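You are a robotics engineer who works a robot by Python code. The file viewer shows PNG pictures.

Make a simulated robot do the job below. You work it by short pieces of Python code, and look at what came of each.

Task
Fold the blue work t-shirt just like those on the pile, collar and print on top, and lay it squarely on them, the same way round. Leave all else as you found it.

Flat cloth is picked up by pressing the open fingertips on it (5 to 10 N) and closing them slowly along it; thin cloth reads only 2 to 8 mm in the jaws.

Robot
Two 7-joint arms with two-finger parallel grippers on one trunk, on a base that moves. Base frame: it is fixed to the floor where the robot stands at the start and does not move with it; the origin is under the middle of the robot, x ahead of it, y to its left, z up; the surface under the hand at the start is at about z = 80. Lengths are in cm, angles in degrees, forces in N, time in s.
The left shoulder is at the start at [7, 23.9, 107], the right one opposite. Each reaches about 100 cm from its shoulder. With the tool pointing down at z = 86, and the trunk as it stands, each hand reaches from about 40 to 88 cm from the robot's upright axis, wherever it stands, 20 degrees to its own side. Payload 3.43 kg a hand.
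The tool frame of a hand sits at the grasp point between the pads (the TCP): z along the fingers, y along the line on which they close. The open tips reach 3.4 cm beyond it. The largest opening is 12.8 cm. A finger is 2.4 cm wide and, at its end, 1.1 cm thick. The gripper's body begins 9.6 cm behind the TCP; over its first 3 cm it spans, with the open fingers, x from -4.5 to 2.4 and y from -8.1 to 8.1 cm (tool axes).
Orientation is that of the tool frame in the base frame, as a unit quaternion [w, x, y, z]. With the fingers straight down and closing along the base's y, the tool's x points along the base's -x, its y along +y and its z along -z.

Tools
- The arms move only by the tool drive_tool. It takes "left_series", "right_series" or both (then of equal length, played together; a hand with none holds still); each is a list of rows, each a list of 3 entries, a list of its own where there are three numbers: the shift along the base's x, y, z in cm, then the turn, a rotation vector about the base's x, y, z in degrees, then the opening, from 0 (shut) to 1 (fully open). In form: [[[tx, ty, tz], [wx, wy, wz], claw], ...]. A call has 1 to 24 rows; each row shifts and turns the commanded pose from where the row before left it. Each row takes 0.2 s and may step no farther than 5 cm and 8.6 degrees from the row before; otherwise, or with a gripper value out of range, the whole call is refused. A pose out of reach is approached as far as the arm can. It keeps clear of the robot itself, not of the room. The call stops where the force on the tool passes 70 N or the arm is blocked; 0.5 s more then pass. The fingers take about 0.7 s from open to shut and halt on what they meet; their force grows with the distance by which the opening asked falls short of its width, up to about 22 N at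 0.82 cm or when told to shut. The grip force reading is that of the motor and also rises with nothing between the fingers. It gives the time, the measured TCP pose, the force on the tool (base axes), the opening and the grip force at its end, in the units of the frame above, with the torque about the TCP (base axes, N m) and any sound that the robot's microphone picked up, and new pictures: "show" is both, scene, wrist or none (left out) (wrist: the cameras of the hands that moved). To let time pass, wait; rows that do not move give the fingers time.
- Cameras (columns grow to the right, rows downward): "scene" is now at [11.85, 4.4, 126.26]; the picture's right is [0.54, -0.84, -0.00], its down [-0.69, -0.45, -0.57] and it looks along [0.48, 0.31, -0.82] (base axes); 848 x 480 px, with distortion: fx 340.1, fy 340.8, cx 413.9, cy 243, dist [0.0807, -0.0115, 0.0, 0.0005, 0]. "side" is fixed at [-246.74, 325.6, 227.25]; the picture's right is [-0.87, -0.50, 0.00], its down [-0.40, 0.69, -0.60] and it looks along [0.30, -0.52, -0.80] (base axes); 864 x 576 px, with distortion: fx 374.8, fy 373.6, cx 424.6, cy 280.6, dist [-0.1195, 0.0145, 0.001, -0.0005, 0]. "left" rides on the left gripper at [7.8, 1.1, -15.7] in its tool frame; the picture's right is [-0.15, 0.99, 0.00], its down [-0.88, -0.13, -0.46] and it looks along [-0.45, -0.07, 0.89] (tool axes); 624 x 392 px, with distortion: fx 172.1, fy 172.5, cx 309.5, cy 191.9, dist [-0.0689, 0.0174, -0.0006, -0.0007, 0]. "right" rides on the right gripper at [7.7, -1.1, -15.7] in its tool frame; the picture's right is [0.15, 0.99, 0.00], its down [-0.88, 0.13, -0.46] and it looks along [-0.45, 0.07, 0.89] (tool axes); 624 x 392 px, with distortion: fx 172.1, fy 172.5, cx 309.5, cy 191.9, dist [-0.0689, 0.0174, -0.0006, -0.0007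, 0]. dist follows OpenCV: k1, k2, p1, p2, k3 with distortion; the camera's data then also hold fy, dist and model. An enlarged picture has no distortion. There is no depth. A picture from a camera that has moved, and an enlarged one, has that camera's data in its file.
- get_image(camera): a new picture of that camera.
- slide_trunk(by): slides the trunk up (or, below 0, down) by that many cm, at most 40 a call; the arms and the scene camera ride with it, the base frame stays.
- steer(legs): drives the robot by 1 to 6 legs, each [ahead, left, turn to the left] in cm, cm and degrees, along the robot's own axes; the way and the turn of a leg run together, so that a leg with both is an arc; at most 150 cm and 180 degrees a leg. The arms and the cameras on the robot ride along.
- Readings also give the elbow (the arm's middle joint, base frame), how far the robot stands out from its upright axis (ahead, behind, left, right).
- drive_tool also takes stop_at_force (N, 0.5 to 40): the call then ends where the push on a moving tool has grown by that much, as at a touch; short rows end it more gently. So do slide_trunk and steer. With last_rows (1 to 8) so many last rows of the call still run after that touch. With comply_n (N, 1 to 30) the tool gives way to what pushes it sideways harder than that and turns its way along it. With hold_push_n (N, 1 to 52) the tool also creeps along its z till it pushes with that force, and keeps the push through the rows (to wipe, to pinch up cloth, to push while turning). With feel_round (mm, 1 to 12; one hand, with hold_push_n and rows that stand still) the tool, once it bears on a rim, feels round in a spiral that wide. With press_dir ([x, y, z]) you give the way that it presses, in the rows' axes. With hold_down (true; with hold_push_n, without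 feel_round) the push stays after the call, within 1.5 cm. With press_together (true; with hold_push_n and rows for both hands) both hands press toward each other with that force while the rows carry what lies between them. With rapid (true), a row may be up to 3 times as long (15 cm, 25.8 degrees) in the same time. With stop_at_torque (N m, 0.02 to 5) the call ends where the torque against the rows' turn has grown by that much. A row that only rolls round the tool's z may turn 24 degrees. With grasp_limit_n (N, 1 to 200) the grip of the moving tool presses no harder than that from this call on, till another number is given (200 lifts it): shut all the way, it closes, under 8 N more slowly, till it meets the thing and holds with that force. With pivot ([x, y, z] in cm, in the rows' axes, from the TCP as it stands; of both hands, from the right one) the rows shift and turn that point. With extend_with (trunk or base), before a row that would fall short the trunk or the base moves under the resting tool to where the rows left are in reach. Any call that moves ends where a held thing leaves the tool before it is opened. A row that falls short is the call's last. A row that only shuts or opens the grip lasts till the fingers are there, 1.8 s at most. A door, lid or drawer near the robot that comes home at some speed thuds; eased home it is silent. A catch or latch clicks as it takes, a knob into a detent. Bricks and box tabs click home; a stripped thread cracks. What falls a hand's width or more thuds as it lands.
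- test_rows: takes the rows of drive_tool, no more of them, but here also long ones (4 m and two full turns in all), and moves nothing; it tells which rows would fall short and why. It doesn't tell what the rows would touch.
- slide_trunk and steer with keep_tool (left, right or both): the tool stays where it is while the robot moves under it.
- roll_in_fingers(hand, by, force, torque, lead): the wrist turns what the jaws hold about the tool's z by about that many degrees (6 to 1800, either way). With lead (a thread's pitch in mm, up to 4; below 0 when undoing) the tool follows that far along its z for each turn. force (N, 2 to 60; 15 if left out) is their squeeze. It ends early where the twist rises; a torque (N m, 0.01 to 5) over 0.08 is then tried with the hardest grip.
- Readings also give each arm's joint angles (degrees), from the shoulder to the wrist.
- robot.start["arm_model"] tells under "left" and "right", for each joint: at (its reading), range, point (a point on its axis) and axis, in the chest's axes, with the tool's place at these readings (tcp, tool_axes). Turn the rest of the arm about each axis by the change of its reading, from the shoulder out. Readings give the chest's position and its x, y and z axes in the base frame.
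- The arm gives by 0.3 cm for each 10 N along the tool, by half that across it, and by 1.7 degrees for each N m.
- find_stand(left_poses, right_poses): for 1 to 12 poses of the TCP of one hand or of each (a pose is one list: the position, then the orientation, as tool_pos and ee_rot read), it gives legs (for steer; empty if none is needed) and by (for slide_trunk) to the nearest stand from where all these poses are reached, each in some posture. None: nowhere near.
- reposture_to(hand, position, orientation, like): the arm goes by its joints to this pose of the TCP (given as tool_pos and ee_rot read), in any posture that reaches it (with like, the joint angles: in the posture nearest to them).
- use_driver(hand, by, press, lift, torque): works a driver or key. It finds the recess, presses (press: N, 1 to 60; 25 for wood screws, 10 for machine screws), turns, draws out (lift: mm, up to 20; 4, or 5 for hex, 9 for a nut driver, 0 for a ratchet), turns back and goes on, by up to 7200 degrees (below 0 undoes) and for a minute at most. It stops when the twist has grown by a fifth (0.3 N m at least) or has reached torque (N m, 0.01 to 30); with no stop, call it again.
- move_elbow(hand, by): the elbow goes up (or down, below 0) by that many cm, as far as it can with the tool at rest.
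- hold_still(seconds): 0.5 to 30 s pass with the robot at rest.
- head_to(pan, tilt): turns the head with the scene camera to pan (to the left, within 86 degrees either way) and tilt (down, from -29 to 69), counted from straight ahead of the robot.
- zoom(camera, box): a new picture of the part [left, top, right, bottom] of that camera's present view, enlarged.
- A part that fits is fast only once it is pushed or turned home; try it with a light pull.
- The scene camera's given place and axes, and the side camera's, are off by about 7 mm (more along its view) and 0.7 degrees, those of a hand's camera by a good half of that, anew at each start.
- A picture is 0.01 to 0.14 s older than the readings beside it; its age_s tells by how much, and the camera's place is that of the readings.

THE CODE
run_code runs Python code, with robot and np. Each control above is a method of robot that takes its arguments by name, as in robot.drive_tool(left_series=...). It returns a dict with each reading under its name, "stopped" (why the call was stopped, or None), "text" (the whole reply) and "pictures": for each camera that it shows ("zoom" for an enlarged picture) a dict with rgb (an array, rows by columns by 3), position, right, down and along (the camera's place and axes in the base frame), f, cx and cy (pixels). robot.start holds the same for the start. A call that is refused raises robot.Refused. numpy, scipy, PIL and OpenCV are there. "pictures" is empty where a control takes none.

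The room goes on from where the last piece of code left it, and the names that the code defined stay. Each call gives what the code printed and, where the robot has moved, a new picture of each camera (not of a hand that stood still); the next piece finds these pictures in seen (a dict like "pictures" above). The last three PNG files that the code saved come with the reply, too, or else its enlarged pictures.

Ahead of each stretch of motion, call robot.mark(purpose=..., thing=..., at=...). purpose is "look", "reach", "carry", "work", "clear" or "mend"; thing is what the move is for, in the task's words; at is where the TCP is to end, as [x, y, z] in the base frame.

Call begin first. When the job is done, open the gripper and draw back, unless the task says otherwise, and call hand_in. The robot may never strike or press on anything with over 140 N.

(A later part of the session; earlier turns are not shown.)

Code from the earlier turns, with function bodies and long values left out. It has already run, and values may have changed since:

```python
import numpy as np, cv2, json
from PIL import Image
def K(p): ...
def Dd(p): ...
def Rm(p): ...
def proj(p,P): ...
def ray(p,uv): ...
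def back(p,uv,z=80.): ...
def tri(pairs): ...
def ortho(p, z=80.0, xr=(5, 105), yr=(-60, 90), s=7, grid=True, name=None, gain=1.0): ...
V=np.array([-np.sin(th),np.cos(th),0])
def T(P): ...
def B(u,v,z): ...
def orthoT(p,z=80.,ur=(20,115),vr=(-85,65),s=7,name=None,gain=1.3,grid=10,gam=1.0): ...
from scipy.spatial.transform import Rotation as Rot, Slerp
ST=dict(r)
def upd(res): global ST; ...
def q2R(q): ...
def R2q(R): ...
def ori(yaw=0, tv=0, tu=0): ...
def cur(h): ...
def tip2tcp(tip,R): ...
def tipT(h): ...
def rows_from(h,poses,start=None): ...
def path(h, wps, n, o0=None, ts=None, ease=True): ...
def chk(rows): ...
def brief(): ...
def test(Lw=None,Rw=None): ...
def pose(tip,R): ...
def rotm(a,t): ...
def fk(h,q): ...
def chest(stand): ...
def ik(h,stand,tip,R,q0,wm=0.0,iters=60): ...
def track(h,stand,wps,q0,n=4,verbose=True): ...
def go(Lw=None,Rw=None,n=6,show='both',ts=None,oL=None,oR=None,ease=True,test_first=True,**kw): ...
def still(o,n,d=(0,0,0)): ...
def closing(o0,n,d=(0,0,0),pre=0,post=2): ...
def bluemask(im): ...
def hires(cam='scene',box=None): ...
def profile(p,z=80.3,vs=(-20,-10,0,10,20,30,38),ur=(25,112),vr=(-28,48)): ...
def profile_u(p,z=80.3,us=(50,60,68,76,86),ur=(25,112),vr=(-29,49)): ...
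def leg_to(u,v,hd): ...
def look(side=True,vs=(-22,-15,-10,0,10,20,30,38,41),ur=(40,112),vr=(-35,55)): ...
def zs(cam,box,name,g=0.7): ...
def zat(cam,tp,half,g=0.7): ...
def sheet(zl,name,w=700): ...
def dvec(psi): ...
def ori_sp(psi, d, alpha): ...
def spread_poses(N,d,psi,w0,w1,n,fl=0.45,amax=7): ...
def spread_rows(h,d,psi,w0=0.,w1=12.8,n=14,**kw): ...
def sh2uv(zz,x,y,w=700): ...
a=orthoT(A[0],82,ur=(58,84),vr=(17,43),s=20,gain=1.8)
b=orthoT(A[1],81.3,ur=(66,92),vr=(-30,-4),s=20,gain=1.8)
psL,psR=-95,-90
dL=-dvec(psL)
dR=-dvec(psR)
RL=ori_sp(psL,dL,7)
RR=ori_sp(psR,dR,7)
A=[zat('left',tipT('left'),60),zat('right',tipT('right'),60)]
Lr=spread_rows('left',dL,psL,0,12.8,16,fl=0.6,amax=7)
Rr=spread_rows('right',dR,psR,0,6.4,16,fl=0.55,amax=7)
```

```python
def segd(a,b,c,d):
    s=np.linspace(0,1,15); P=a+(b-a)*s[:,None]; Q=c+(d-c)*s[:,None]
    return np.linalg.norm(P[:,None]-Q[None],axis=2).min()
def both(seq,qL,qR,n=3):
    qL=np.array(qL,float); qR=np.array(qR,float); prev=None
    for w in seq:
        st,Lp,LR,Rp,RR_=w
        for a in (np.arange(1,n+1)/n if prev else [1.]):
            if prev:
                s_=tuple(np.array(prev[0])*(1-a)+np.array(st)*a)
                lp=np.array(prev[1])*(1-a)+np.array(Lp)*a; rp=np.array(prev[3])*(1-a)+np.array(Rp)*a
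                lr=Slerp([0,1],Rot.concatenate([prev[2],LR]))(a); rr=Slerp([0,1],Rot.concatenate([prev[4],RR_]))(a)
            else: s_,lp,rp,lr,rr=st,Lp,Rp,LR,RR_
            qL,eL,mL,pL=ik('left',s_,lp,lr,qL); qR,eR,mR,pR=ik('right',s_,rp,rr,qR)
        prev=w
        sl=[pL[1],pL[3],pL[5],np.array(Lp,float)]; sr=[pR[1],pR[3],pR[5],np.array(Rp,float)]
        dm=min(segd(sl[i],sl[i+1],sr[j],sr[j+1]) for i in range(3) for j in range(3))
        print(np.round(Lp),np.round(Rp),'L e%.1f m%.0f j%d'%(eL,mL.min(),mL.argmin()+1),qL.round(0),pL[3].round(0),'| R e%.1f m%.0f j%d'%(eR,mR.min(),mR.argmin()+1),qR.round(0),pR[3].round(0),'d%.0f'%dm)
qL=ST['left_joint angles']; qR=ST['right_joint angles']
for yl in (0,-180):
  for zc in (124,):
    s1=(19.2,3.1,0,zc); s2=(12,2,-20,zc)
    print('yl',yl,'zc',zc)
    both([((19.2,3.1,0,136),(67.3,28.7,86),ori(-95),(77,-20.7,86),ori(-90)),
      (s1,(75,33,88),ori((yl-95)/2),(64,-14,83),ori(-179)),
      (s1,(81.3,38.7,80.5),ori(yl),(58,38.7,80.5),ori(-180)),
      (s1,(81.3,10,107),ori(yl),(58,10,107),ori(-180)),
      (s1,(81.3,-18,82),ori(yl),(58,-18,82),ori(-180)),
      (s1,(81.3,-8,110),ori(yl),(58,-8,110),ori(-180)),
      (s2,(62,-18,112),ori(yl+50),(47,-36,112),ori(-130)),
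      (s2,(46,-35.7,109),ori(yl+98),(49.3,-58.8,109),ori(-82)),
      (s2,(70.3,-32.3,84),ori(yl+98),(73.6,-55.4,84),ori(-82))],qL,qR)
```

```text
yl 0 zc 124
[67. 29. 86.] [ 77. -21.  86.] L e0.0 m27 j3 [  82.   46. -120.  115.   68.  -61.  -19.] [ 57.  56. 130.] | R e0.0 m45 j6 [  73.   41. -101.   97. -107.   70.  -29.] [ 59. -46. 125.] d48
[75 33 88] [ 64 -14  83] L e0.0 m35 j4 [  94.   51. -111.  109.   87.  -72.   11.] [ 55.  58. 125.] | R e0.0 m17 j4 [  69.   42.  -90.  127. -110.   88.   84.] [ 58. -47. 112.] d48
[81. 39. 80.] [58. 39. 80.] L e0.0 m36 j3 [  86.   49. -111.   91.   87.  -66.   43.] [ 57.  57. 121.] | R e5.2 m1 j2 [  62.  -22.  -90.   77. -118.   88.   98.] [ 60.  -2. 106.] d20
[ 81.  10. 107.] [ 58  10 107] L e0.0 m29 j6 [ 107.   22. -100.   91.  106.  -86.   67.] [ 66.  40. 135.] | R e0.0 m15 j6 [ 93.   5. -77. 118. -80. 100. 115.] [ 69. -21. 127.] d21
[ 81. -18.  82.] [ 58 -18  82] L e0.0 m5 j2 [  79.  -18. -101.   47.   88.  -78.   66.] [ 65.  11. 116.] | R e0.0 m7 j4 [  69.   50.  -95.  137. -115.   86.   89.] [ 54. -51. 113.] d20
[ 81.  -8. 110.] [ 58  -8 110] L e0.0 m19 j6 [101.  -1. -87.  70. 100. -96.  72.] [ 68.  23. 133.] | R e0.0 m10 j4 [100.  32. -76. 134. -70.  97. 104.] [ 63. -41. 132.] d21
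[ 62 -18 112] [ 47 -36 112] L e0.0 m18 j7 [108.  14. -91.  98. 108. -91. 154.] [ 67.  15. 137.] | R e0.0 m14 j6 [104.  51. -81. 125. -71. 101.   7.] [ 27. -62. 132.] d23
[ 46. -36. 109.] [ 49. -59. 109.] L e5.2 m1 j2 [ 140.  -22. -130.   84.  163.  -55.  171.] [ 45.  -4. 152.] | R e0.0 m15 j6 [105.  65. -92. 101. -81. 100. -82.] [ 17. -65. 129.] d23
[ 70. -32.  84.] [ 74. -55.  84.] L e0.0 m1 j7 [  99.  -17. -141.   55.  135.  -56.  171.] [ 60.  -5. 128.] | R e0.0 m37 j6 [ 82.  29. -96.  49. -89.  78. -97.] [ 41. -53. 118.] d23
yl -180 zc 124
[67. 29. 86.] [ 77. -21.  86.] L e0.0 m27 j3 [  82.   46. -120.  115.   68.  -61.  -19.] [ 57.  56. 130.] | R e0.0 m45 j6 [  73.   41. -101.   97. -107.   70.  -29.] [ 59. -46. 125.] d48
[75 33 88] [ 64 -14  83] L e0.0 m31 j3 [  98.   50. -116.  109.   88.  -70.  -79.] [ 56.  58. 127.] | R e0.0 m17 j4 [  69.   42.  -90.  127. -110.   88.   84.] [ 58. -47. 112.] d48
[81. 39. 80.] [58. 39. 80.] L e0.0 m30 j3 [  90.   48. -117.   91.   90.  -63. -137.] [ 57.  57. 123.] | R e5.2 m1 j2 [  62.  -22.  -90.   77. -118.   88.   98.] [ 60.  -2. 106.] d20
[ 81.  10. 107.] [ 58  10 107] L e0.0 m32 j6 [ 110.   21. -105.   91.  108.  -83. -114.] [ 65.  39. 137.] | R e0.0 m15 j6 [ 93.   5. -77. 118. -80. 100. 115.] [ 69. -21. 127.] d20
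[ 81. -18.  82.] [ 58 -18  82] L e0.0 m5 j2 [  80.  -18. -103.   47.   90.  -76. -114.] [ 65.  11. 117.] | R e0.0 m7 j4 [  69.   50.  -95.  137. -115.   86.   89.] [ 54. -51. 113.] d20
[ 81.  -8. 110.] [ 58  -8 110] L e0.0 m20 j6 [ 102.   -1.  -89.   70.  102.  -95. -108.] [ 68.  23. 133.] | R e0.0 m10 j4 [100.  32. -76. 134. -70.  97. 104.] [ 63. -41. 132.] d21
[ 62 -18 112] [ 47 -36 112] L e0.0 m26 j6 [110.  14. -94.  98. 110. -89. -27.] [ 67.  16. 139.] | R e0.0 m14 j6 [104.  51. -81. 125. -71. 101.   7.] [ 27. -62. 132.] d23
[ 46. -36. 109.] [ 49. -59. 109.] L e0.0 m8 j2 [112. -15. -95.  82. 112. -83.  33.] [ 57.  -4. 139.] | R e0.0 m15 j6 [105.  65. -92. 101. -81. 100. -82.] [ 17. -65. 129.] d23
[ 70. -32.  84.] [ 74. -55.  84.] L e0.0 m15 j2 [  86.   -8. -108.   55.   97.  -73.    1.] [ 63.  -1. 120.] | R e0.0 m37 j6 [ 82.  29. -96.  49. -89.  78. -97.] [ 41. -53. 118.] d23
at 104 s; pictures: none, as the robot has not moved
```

```python
import itertools,time
t0=time.time(); res=[]
for u0,v0,hd,zc in itertools.product((20,24),(0,4,8),(-6,0,6,12),(120,130)):
    st=(u0,v0,hd,zc)
    q1,e1,m1,p1=ik('right',st,(58,38.7,80.5),ori(-180),[62,-15,-90,77,-118,88,98],iters=25)
    q2,e2,m2,p2=ik('left',st,(81.3,-17,82),ori(-180),[80,-15,-103,47,90,-76,-114],iters=25)
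    res.append((round(max(e1,e2),1),-round(min(m1.min(),m2.min())),st,round(e1,1),round(m1.min()),round(e2,1),round(m2.min())))
res.sort()
for x in res[:10]: print(x)
print(time.time()-t0)
qL=ST['left_joint angles']; qR=ST['right_joint angles']
s1=(17,4,14,126); s2=(12,2,-20,126)
both([((19.2,3.1,0,136),(67.3,28.7,86),ori(-95),(77,-20.7,86),ori(-90)),
      ((19.2,3.1,0,136),(75,33,88),ori(-170),(64,-14,83),ori(-179)),
      (s1,(81.3,38.7,80.5),ori(-180),(58,38.7,80.5),ori(-180)),
      (s1,(81.3,10,107),ori(-180),(58,10,107),ori(-180)),
      (s2,(81.3,10,107),ori(-180),(58,10,107),ori(-180)),
      (s2,(81.3,-17,83),ori(-180,0,-15),(58,-17,83),ori(-180,0,-15)),
      (s2,(81.3,-18,81),ori(-180),(58,-18,81),ori(-180)),
      (s2,(81.3,-8,110),ori(-180),(58,-8,110),ori(-180)),
      (s2,(62,-18,112),ori(-130),(47,-36,112),ori(-130)),
      (s2,(46,-35.7,109),ori(-82),(49.3,-58.8,109),ori(-82)),
      (s2,(70.3,-32.3,84),ori(-82),(73.6,-55.4,84),ori(-82))],qL,qR)
```

```text
(np.float64(1.3), -1, (20, 4, 6, 120), np.float64(1.3), 1, np.float64(1.1), 1)
(np.float64(1.4), -1, (24, 0, 12, 120), np.float64(1.4), 1, np.float64(0.5), 1)
(np.float64(1.4), -1, (24, 8, 0, 130), np.float64(1.4), 1, np.float64(0.1), 1)
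(np.float64(1.5), -1, (24, 0, 12, 130), np.float64(1.5), 1, np.float64(1.3), 1)
(np.float64(1.5), -1, (24, 4, 6, 130), np.float64(1.5), 1, np.float64(0.6), 1)
(np.float64(1.6), -1, (20, 8, 0, 120), np.float64(1.6), 1, np.float64(0.4), 1)
(np.float64(1.6), -1, (20, 8, 0, 130), np.float64(1.3), 1, np.float64(1.6), 1)
(np.float64(1.9), -1, (24, 4, 6, 120), np.float64(1.9), 1, np.float64(0.0), 1)
(np.float64(2.0), -1, (20, 0, 12, 120), np.float64(0.8), 1, np.float64(2.0), 1)
(np.float64(2.1), -1, (24, 8, 0, 120), np.float64(2.1), 1, np.float64(0.0), 3)
2.9289658069610596
[67. 29. 86.] [ 77. -21.  86.] L e0.0 m27 j3 [  82.   46. -120.  115.   68.  -61.  -19.] [ 57.  56. 130.] | R e0.0 m45 j6 [  73.   41. -101.   97. -107.   70.  -29.] [ 59. -46. 125.] d48
[75 33 88] [ 64 -14  83] L e0.0 m23 j3 [  89.   45. -124.  102.   81.  -56. -110.] [ 58.  55. 134.] | R e0.0 m28 j4 [  56.   40.  -90.  116. -124.   82.   78.] [ 55. -46. 116.] d48
[81. 39. 80.] [58. 39. 80.] L e0.0 m24 j7 [  86.   23. -115.   69.   96.  -64. -148.] [ 54.  52. 122.] | R e0.0 m8 j2 [  63.  -15.  -86.   73. -118.   92.  100.] [ 61.   5. 108.] d14
[ 81.  10. 107.] [ 58  10 107] L e0.0 m22 j2 [ 106.   -1. -104.   70.  110.  -82. -127.] [ 59.  35. 137.] | R e0.0 m15 j6 [ 91.  21. -77. 128. -81. 100. 121.] [ 72. -20. 127.] d17
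[ 81.  10. 107.] [ 58  10 107] L e0.0 m33 j6 [ 113.   46. -114.   96.  105.  -82. -115.] [ 64.  39. 138.] | R e0.0 m8 j2 [ 97. -15. -84.  91. -83.  94.  87.] [ 53. -23. 131.] d20
[ 81. -17.  83.] [ 58 -17  83] L e0.0 m20 j2 [  85.   -3. -118.   44.  101.  -81. -114.] [ 65.   3. 121.] | R e0.0 m36 j4 [  73.   28.  -95.  108. -101.   70.   60.] [ 40. -52. 114.] d20
[ 81. -18.  81.] [ 58 -18  81] L e0.0 m30 j2 [  85.    7. -114.   58.   99.  -66. -110.] [ 68.  10. 121.] | R e0.0 m36 j6 [  75.   20. -101.  107. -108.   79.   69.] [ 44. -48. 115.] d21
[ 81.  -8. 110.] [ 58  -8 110] L e0.0 m30 j6 [ 110.   24. -108.   79.  110.  -85. -109.] [ 68.  23. 139.] | R e0.0 m19 j6 [ 99.   9. -83. 107. -79.  96.  80.] [ 49. -40. 133.] d21
[ 62 -18 112] [ 47 -36 112] L e0.0 m35 j2 [ 121.   12. -111.   99.  119.  -73.  -33.] [ 63.  15. 147.] | R e0.0 m14 j6 [100.  51. -80. 126. -74. 101.   8.] [ 27. -62. 132.] d23
[ 46. -36. 109.] [ 49. -59. 109.] L e0.0 m7 j2 [ 117.  -16. -104.   83.  120.  -74.   30.] [ 56.  -4. 144.] | R e0.0 m15 j6 [100.  65. -88. 101. -84. 100. -81.] [ 17. -65. 130.] d23
[ 70. -32.  84.] [ 74. -55.  84.] L e0.0 m14 j2 [  86.   -9. -112.   53.  100.  -70.   -0.] [ 62.  -1. 122.] | R e0.0 m37 j6 [ 79.  28. -93.  47. -92.  78. -98.] [ 41. -52. 118.] d23
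at 104 s; pictures: none, as the robot has not moved
```

```python
L0=tipT('left'); Rt0=tipT('right')
psR=-180; dR=np.array([0,-1.,0]); RR=ori_sp(psR,dR,7)
robot.mark(purpose='work',thing='pleat at the near hem corner of the blue t-shirt, smoothed flat',at=list(tip2tcp(B(63.7,-16,80.7),RR)))
r=go([(L0+[0,0,4.5],cur('left')[1],12.8),((78,26,89),ori(-140),8),((84,23,89),ori(-180),4.4)],
     [(Rt0+[0,0,4.5],cur('right')[1],6.4),((68,-14,87),ori(-145),2.5),((63.7,-10.3,82.2),RR,0)],n=20,ts=[.2,.62,1],show='none')
r=go(None,[((63.7,-10.3,81.0),RR,0)],n=2,oR=0,show='none')
r=upd(robot.drive_tool(right_series=still(0,6),hold_push_n=6,show='none')); brief()
if ST['right_contact_force'][2]>3.5:
    Rr=spread_rows('right',dR,psR,0,11.5,14,fl=0.55,amax=7)
    r=upd(robot.drive_tool(right_series=Rr+still(11.5,1),hold_push_n=6,show='both')); brief()
S,Zz=look(ur=(45,100))
```

```text
left tip [83.82 23.14 88.74] F [0.0, 0.3, -0.4] w 4.4 gf 0.1 elb [ 64.7   45.61 132.6 ] q [86.9, 29.9, -117.8, 86.0, 88.7, -61.1, -122.7]
right tip [ 63.58 -10.36  82.01] F [1.1, -0.3, 1.0] w 0.0 gf 17.0 elb [ 58.68 -39.97 115.5 ] q [58.0, 30.4, -95.5, 113.4, -124.7, 89.0, 86.8]
stopped None t 109.2 base [17.23, 9.0, 18.2] chest [17.83, 9.02, 136.16]
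left tip [83.82 23.16 88.73] F [-0.4, 0.4, -0.6] w 4.4 gf 0.0 elb [ 64.7   45.61 132.6 ] q [86.9, 29.9, -117.8, 86.0, 88.6, -61.0, -122.7]
right tip [ 63.7  -10.28  81.04] F [1.1, 0.7, 0.4] w 0.0 gf 17.5 elb [ 58.43 -39.78 115.  ] q [57.3, 30.1, -95.9, 112.5, -125.9, 88.2, 86.5]
stopped None t 110.0 base [17.23, 9.0, 18.2] chest [17.83, 9.02, 136.16]
left tip [83.82 23.17 88.73] F [-0.1, 0.5, -0.3] w 4.4 gf 0.0 elb [ 64.7   45.61 132.6 ] q [86.9, 29.9, -117.8, 86.0, 88.7, -61.0, -122.7]
right tip [ 63.7  -10.31  80.52] F [0.4, 1.5, 4.7] w 0.0 gf 16.8 elb [ 58.31 -39.84 114.7 ] q [56.8, 30.1, -96.0, 111.9, -126.4, 87.7, 86.2]
stopped None t 111.4 base [17.23, 9.0, 18.2] chest [17.81, 9.03, 136.16]
left tip [83.8  23.13 88.75] F [-0.2, 0.2, -0.2] w 4.4 gf 0.1 elb [ 64.7   45.61 132.6 ] q [86.9, 29.9, -117.8, 85.9, 88.7, -61.1, -122.7]
right tip [ 63.78 -15.99  80.64] F [0.2, 1.7, 4.6] w 11.47 gf 0.5 elb [ 54.58 -46.61 116.6 ] q [55.9, 40.7, -94.4, 115.3, -126.1, 80.0, 79.2]
stopped None t 114.8 base [17.23, 9.0, 18.2] chest [17.79, 8.99, 136.16]
{-22: (56.3, 67.6), -15: (56.8, 83.7), -10: (56.7, 83.7), 0: (56.7, 83.5), 10: (56.6, 83.4), 20: (56.8, 83.2), 30: (56.6, 83.2), 38: (56.3, 83.0), 41: (56.6, 82.8)}
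at 115 s; pictures: scene, right, left, side, t0.png, t1.png
```

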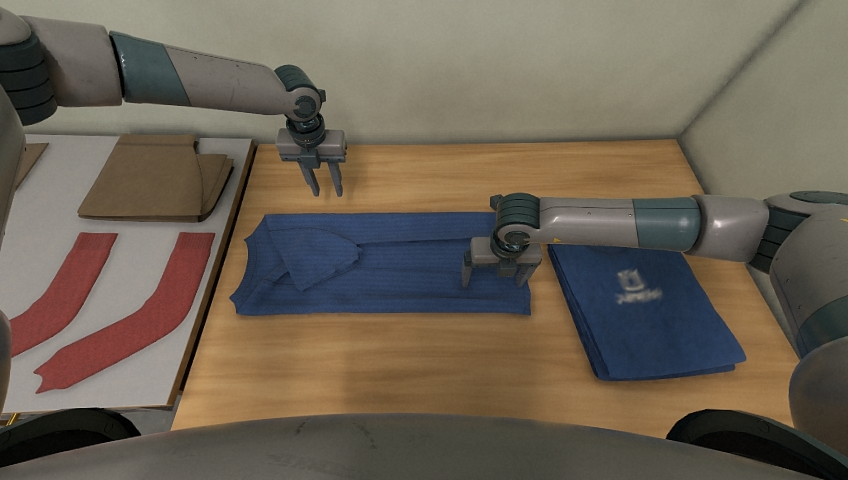

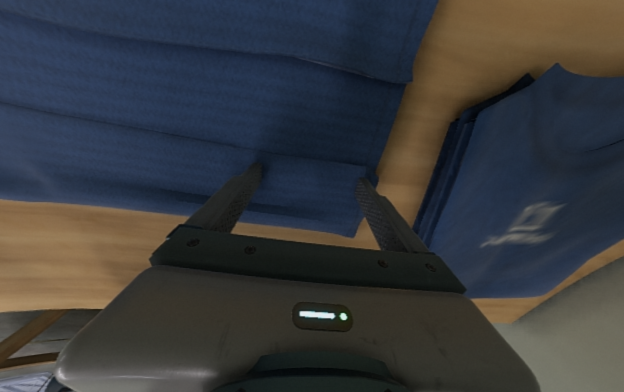

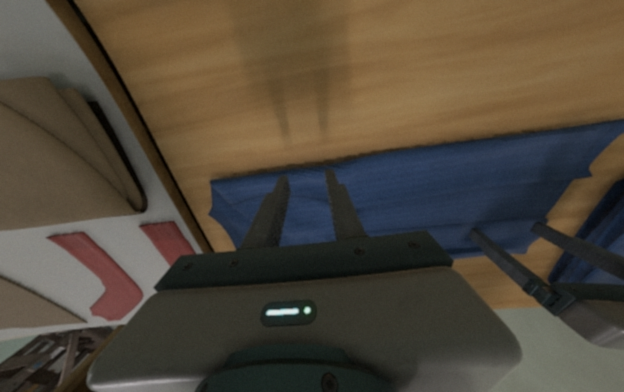

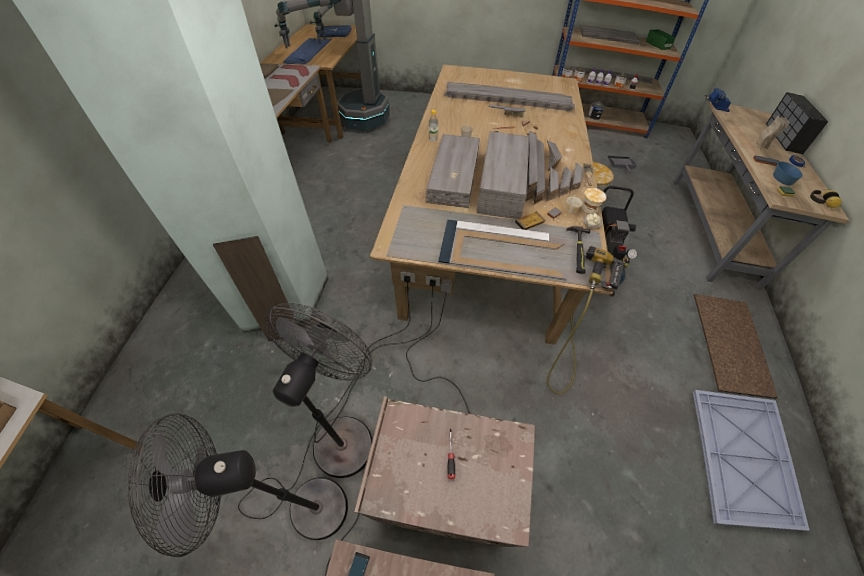

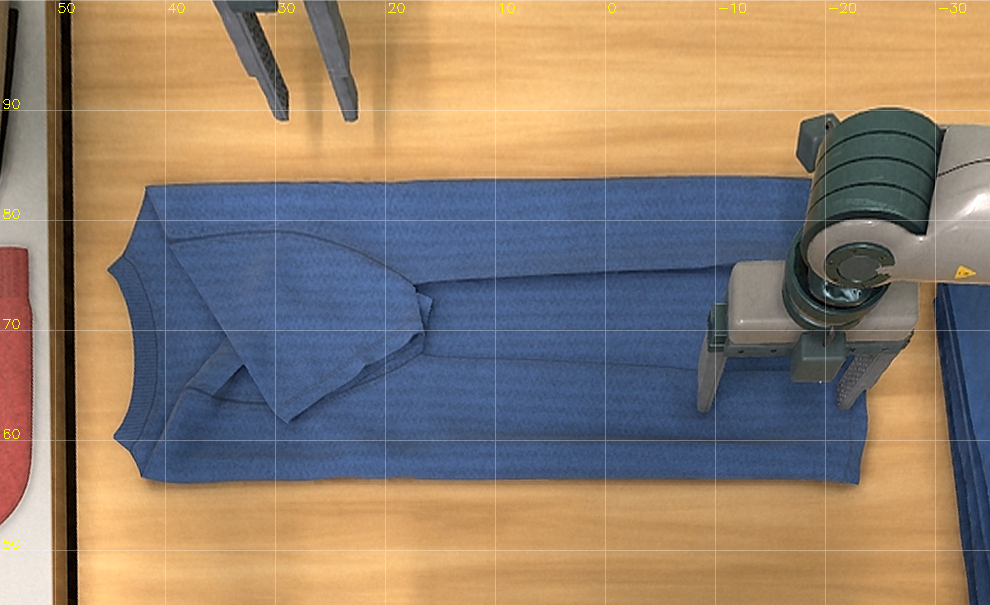

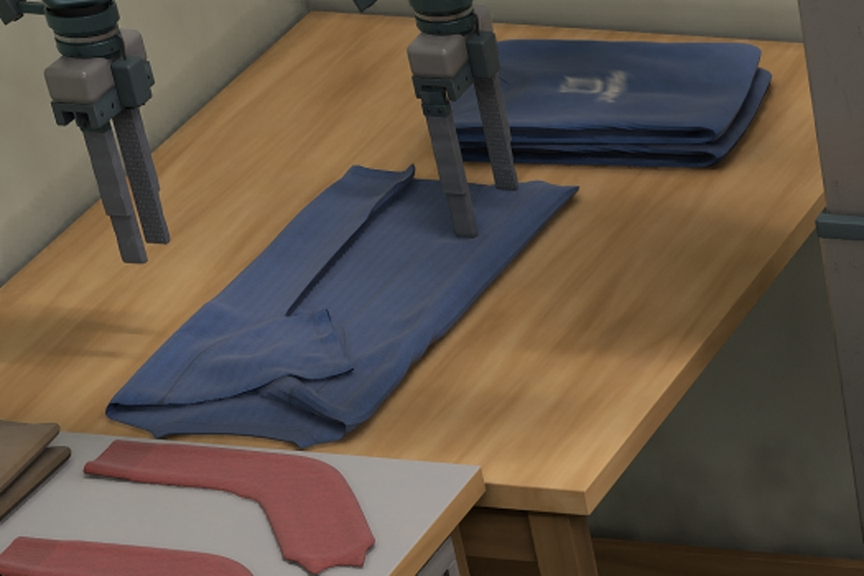

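```python
qL=ST['left_joint angles']; qR=ST['right_joint angles']
for s1 in ((19.2,6,12,136),(19.2,7,9,136),(18,6,13,130),(20,8,8,130)):
    print(s1)
    both([((19.2,3.1,0,136),(83.8,23,88.7),ori(-180),(63,-5,88),ori(-180)),
      (s1,(81,38.7,80.5),ori(-180),(58,38.7,80.5),ori(-180)),
      (s1,(81,10,107),ori(-180),(58,10,107),ori(-180))],qL,qR)
```

```text
(19.2, 6, 12, 136)
[84. 23. 89.] [63 -5 88] L e0.0 m30 j3 [  86.   29. -117.   84.   90.  -61. -124.] [ 65.  46. 132.] | R e0.0 m25 j4 [  61.   29.  -91.  119. -119.   89.   90.] [ 60. -39. 117.] d35
[81. 39. 80.] [58. 39. 80.] L e0.0 m29 j7 [  78.   23. -117.   69.   90.  -56. -143.] [ 57.  53. 126.] | R e0.0 m7 j2 [  53.  -16.  -91.   68. -126.   85.   97.] [ 60.   5. 112.] d16
[ 81  10 107] [ 58  10 107] L e0.0 m24 j2 [  98.    1. -107.   79.  102.  -76. -118.] [ 63.  38. 142.] | R e0.0 m11 j4 [ 78.  21. -82. 133. -95. 100. 122.] [ 73. -20. 128.] d19
(19.2, 7, 9, 136)
[84. 23. 89.] [63 -5 88] L e0.0 m30 j3 [  86.   29. -117.   84.   90.  -61. -124.] [ 65.  46. 132.] | R e0.0 m25 j4 [  61.   29.  -91.  119. -119.   89.   90.] [ 60. -39. 117.] d35
[81. 39. 80.] [58. 39. 80.] L e0.0 m29 j3 [  78.   26. -118.   73.   89.  -55. -140.] [ 58.  54. 127.] | R e0.0 m6 j2 [  53.  -17.  -91.   67. -126.   86.   96.] [ 59.   5. 112.] d17
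[ 81  10 107] [ 58  10 107] L e0.0 m27 j2 [  99.    4. -107.   81.  102.  -75. -115.] [ 64.  38. 142.] | R e0.0 m12 j4 [ 78.  20. -82. 132. -95. 100. 120.] [ 72. -20. 128.] d20
(18, 6, 13, 130)
[84. 23. 89.] [63 -5 88] L e0.0 m30 j3 [  86.   29. -117.   84.   90.  -61. -124.] [ 65.  46. 132.] | R e0.0 m25 j4 [  61.   29.  -91.  119. -119.   89.   90.] [ 60. -39. 117.] d35
[81. 39. 80.] [58. 39. 80.] L e0.0 m28 j7 [  83.   23. -115.   71.   93.  -61. -144.] [ 55.  54. 124.] | R e0.0 m9 j2 [  59.  -14.  -89.   74. -121.   90.  101.] [ 61.   5. 109.] d15
[ 81  10 107] [ 58  10 107] L e0.0 m22 j2 [ 103.   -1. -104.   74.  107.  -80. -121.] [ 61.  37. 139.] | R e0.0 m12 j4 [ 86.  23. -78. 132. -86. 100. 122.] [ 73. -20. 128.] d19
(20, 8, 8, 130)
[84. 23. 89.] [63 -5 88] L e0.0 m30 j3 [  86.   29. -117.   84.   90.  -61. -124.] [ 65.  46. 132.] | R e0.0 m25 j4 [  61.   29.  -91.  119. -119.   89.   90.] [ 60. -39. 117.] d35
[81. 39. 80.] [58. 39. 80.] L e0.0 m29 j3 [  84.   30. -118.   83.   89.  -59. -134.] [ 59.  57. 125.] | R e0.0 m7 j2 [  57.  -16.  -90.   77. -122.   91.  101.] [ 62.   5. 108.] d17
[ 81  10 107] [ 58  10 107] L e0.0 m28 j2 [ 104.    5. -105.   83.  106.  -79. -114.] [ 65.  39. 140.] | R e0.0 m11 j4 [ 86.  19. -78. 133. -86. 100. 122.] [ 73. -20. 128.] d20
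at 115 s; pictures: none, as the robot has not moved
```

```python
robot.mark(purpose='reach',thing='shoulders of the blue t-shirt',at=list(tip2tcp(B(58,38.5,80.5),ori(-180))))
Rt0=tipT('right')
r=go(None,[(Rt0+[0,0.5,4],cur('right')[1],11.5),((65,2,88.5),ori(-185),5)],n=9,ts=[.3,1],show='none')
lg=leg_to(19,7,11); print(lg)
r=upd(robot.steer(legs=[lg])); brief(); print(T([ST['robot x, y, heading'][:2]+[0]]))
r=go([((80.8,38.3,84.5),ori(-180),4.4)],[((59.5,30,87.5),ori(-180),4.4),((58.2,38.3,84.5),ori(-180),4.4)][-1:],n=10)
zl=robot.zoom(camera='left',box=[190,90,430,250])['pictures']['zoom']; zr=robot.zoom(camera='right',box=[190,90,430,250])['pictures']['zoom']
a=orthoT(zl,80.8,ur=(68,90),vr=(27,49),s=24,gain=1.9); b=orthoT(zr,80.8,ur=(48,70),vr=(27,49),s=24,gain=1.9)
Image.fromarray(np.hstack([a,b])).save('t2.png')
```

```text
left tip [83.81 23.15 88.75] F [-0.4, 0.4, -0.4] w 4.4 gf 0.0 elb [ 64.7   45.61 132.7 ] q [86.9, 29.9, -117.8, 86.1, 88.6, -61.0, -122.6]
right tip [64.96  1.87 88.36] F [1.3, 0.5, 0.5] w 5.03 gf 0.1 elb [ 62.57 -31.77 116.1 ] q [61.1, 18.7, -89.2, 110.9, -118.7, 92.1, 96.8]
stopped None t 117.3 base [17.23, 9.0, 18.2] chest [17.83, 9.05, 136.2]
[0.17805613025710462, 3.905539416291282, 11.200000000000003]
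left tip [78.4  39.44 88.7 ] F [-0.3, 0.5, -0.7] w 4.4 gf 0.2 elb [ 55.34  57.68 132.6 ] q [86.9, 30.0, -117.8, 86.0, 88.6, -61.0, -122.6]
right tip [64.02 14.88 88.35] F [0.3, 0.1, 0.3] w 5.03 gf 0.1 elb [ 68.19 -18.68 116.1 ] q [61.0, 18.7, -89.2, 111.0, -118.7, 92.1, 96.8]
stopped None t 118.9 base [15.64, 12.34, 29.6] chest [16.2, 13.04, 136.2]
[[18.74  6.77  0.  ]]
left tip [80.85 38.14 84.53] F [-0.3, 0.4, -0.5] w 4.4 gf 0.1 elb [ 56.86  54.65 129.1 ] q [81.9, 25.4, -116.5, 76.6, 89.1, -59.4, -137.8]
right tip [58.24 38.21 84.5 ] F [-0.1, 0.2, 0.8] w 4.44 gf 0.0 elb [ 61.41   4.34 113.9 ] q [56.9, -13.7, -90.4, 75.8, -123.2, 89.2, 100.5]
stopped None t 121.5 base [15.65, 12.32, 29.6] chest [16.23, 13.0, 136.2]
at 122 s; pictures: scene, right, left, side, t2.png
```

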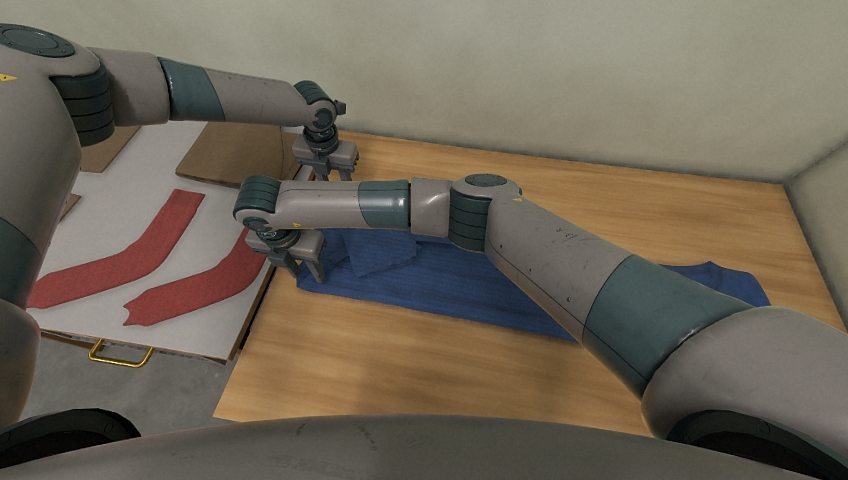

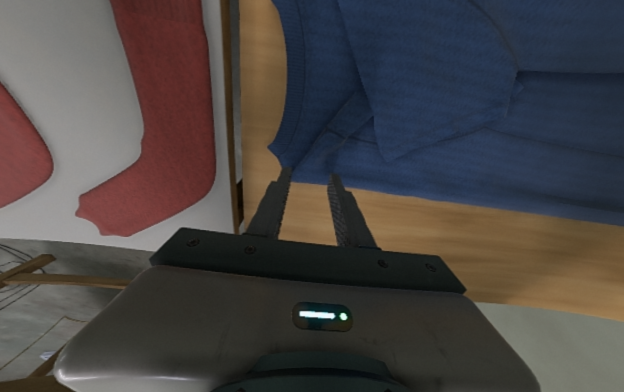

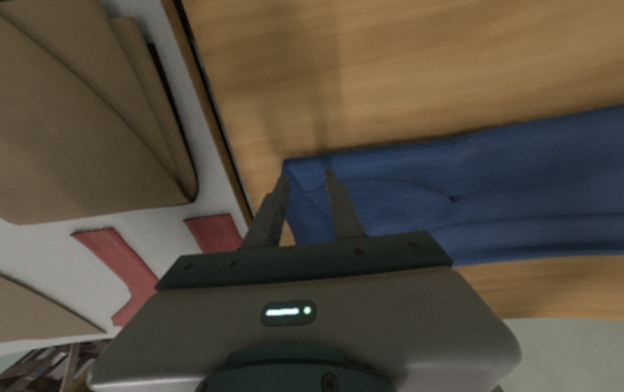

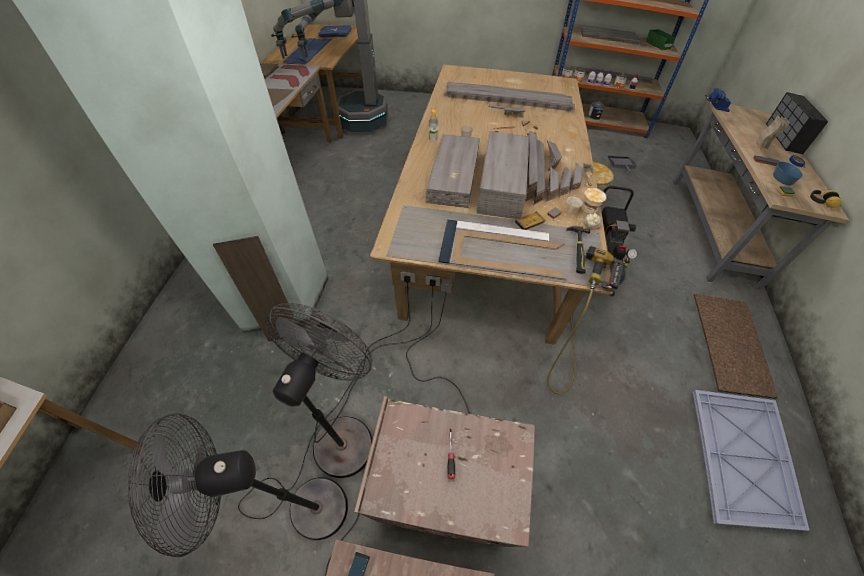

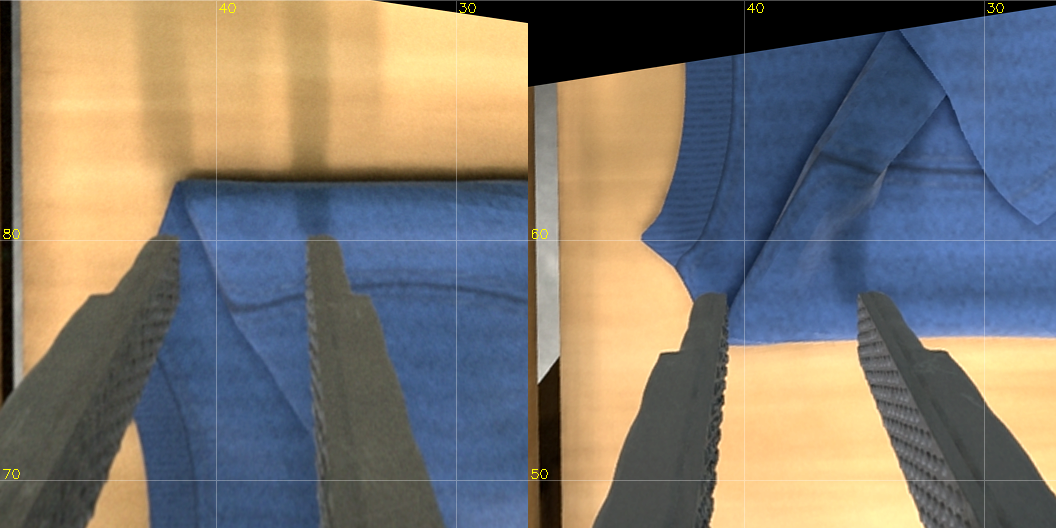

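```python
r=go([((80.8,37.0,81.0),ori(-180),4.4)],[((57.8,37.0,81.0),ori(-180),4.4)],n=5,show='none')
r=upd(robot.drive_tool(left_series=still(4.4,7),right_series=still(4.4,7),hold_push_n=8,show='wrist')); brief()
A=[zat('left',tipT('left'),60),zat('right',tipT('right'),60)]
if ST['left_contact_force'][2]>4.5 and ST['right_contact_force'][2]>4.5:
    r=upd(robot.drive_tool(left_series=closing(4.4,11,-1.7*V,pre=1),right_series=closing(4.4,11,-1.7*V,pre=1),hold_push_n=8,show='both')); brief()
A+=[zat('left',tipT('left'),60),zat('right',tipT('right'),60)]
sheet(A,'t0.png')
c=robot.zoom(camera='side',box=[280,40,340,80])['pictures']['zoom']; Image.fromarray(c['rgb']).save('t1.png')
```

```text
left tip [80.77 37.02 81.  ] F [0.0, 0.9, 0.3] w 4.4 gf 0.1 elb [ 57.2   53.16 126.9 ] q [78.9, 23.1, -117.5, 73.5, 87.8, -56.5, -137.3]
right tip [57.81 36.96 80.99] F [0.7, 0.7, 1.1] w 4.44 gf 0.1 elb [ 60.75   3.29 112.1 ] q [54.3, -12.3, -92.5, 75.1, -125.3, 86.4, 100.6]
stopped None t 123.0 base [15.65, 12.32, 29.6] chest [16.24, 12.98, 136.2]
left tip [80.82 36.98 80.41] F [-0.3, 0.2, 7.4] w 4.37 gf 0.0 elb [ 57.17  53.07 126.4 ] q [78.0, 22.9, -117.2, 72.5, 87.6, -55.9, -137.8]
right tip [57.75 36.97 80.5 ] F [1.4, 0.1, 7.3] w 4.44 gf 0.4 elb [ 60.52   3.26 111.9 ] q [54.0, -12.5, -92.7, 74.3, -125.6, 85.7, 100.1]
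stopped None t 124.6 base [15.65, 12.32, 29.5] chest [16.12, 12.85, 136.21]
left tip [80.9  35.48 80.39] F [-1.3, 2.6, 8.3] w 0.67 gf 7.1 elb [ 57.62  52.18 126.2 ] q [77.8, 21.7, -116.9, 72.6, 87.0, -56.4, -136.1]
right tip [57.76 35.45 80.47] F [-0.2, 3.2, 7.5] w 0.59 gf 8.4 elb [ 61.25   1.65 111.6 ] q [53.9, -10.0, -92.9, 78.0, -125.9, 86.0, 101.1]
stopped None t 127.7 base [15.65, 12.32, 29.6] chest [16.09, 12.9, 136.2]
at 128 s; pictures: scene, right, left, side, t0.png, t1.png
```

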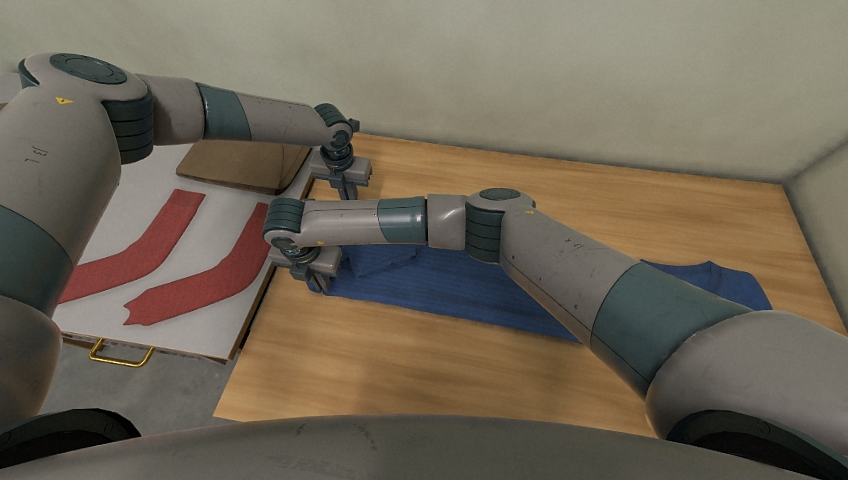

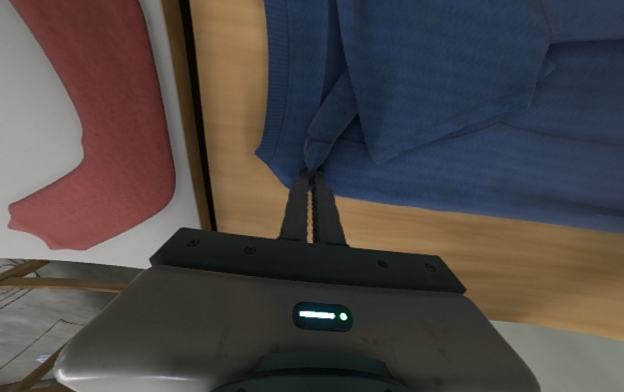

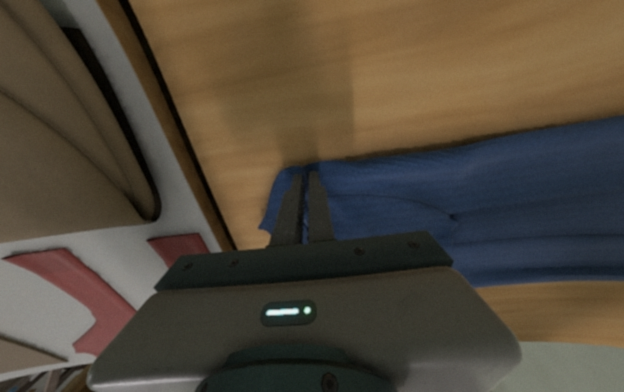

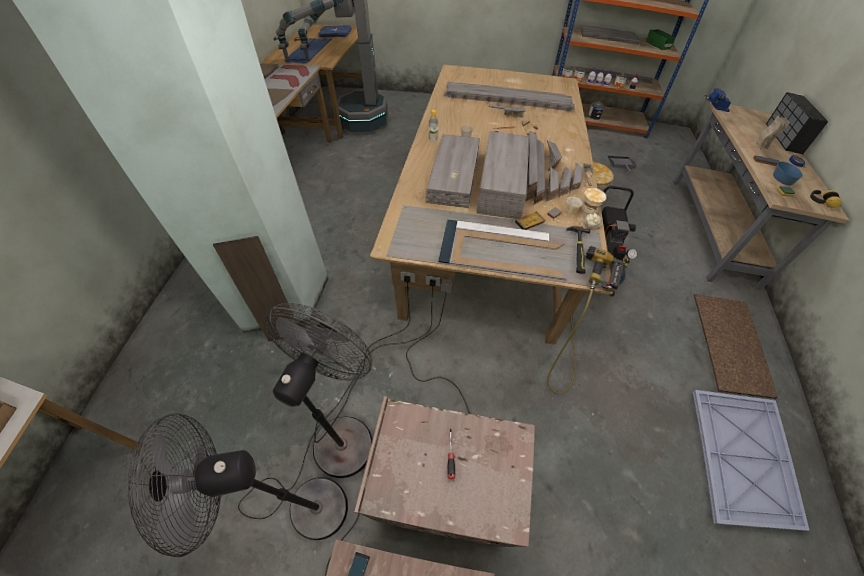

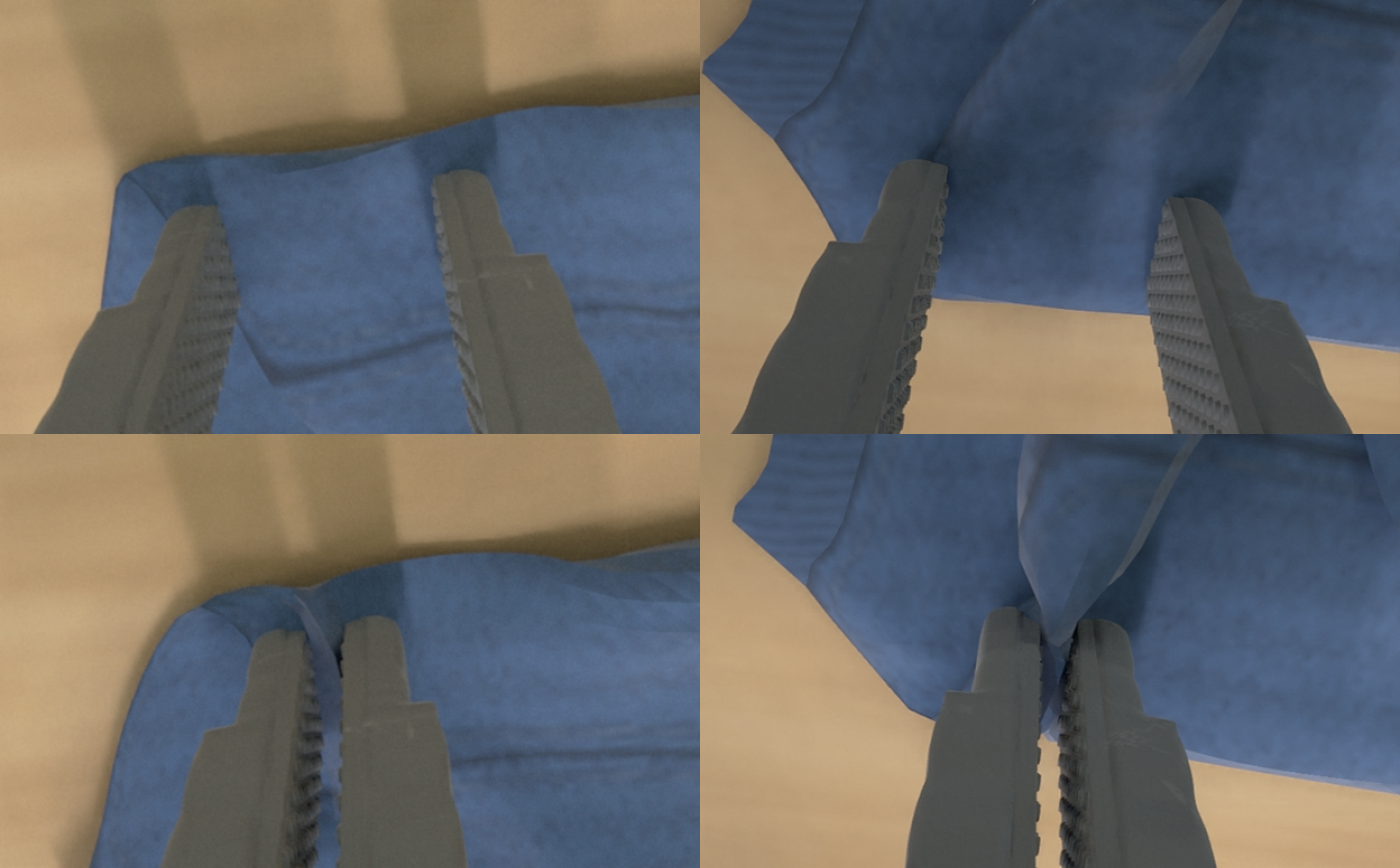

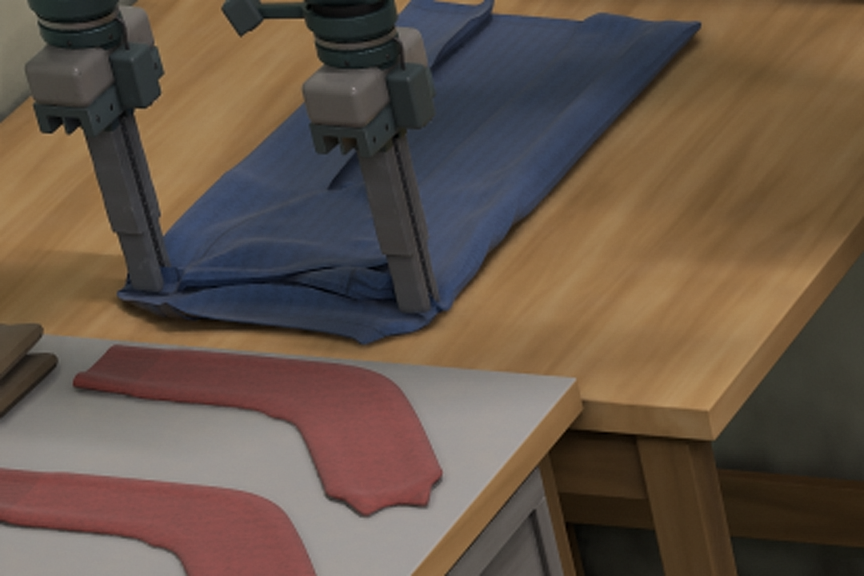

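```python
robot.mark(purpose='work',thing='collar half of the blue t-shirt, folded onto the hem half',at=list(tip2tcp(B(80.8,-15,83),ori(-180))))
r=go([((80.8,33,83),ori(-180),0),((80.8,22,92.8),ori(-180),0),((80.8,10,102.6),ori(-180),0)],
     [((57.8,33,83),ori(-180),0),((57.8,22,92.8),ori(-180),0),((57.8,10,102.6),ori(-180),0)],n=16,ts=[.13,.56,1],oL=0,oR=0)
c=robot.zoom(camera='side',box=[280,15,360,75])['pictures']['zoom']; Image.fromarray(c['rgb']).save('t1.png')
A=[zat('left',tipT('left'),110),zat('right',tipT('right'),110),zat('scene',(68,10,90),130),zat('side',(68,10,92),22)]
sheet(A,'t0.png')
```

```text
left tip [ 80.7    9.81 102.28] F [-0.2, 0.7, -0.3] w 0.55 gf 3.8 elb [ 63.67  37.73 138.7 ] q [94.6, 1.2, -107.8, 79.4, 97.9, -73.7, -115.0]
right tip [ 57.9    9.76 102.29] F [0.5, 0.1, 0.1] w 0.48 gf 22.2 elb [ 71.73 -20.38 125.7 ] q [74.8, 21.9, -86.8, 132.8, -101.9, 98.2, 120.8]
stopped None t 132.3 base [15.65, 12.32, 29.5] chest [16.39, 12.75, 136.22]
at 133 s; pictures: scene, right, left, side, t1.png, t0.png
```

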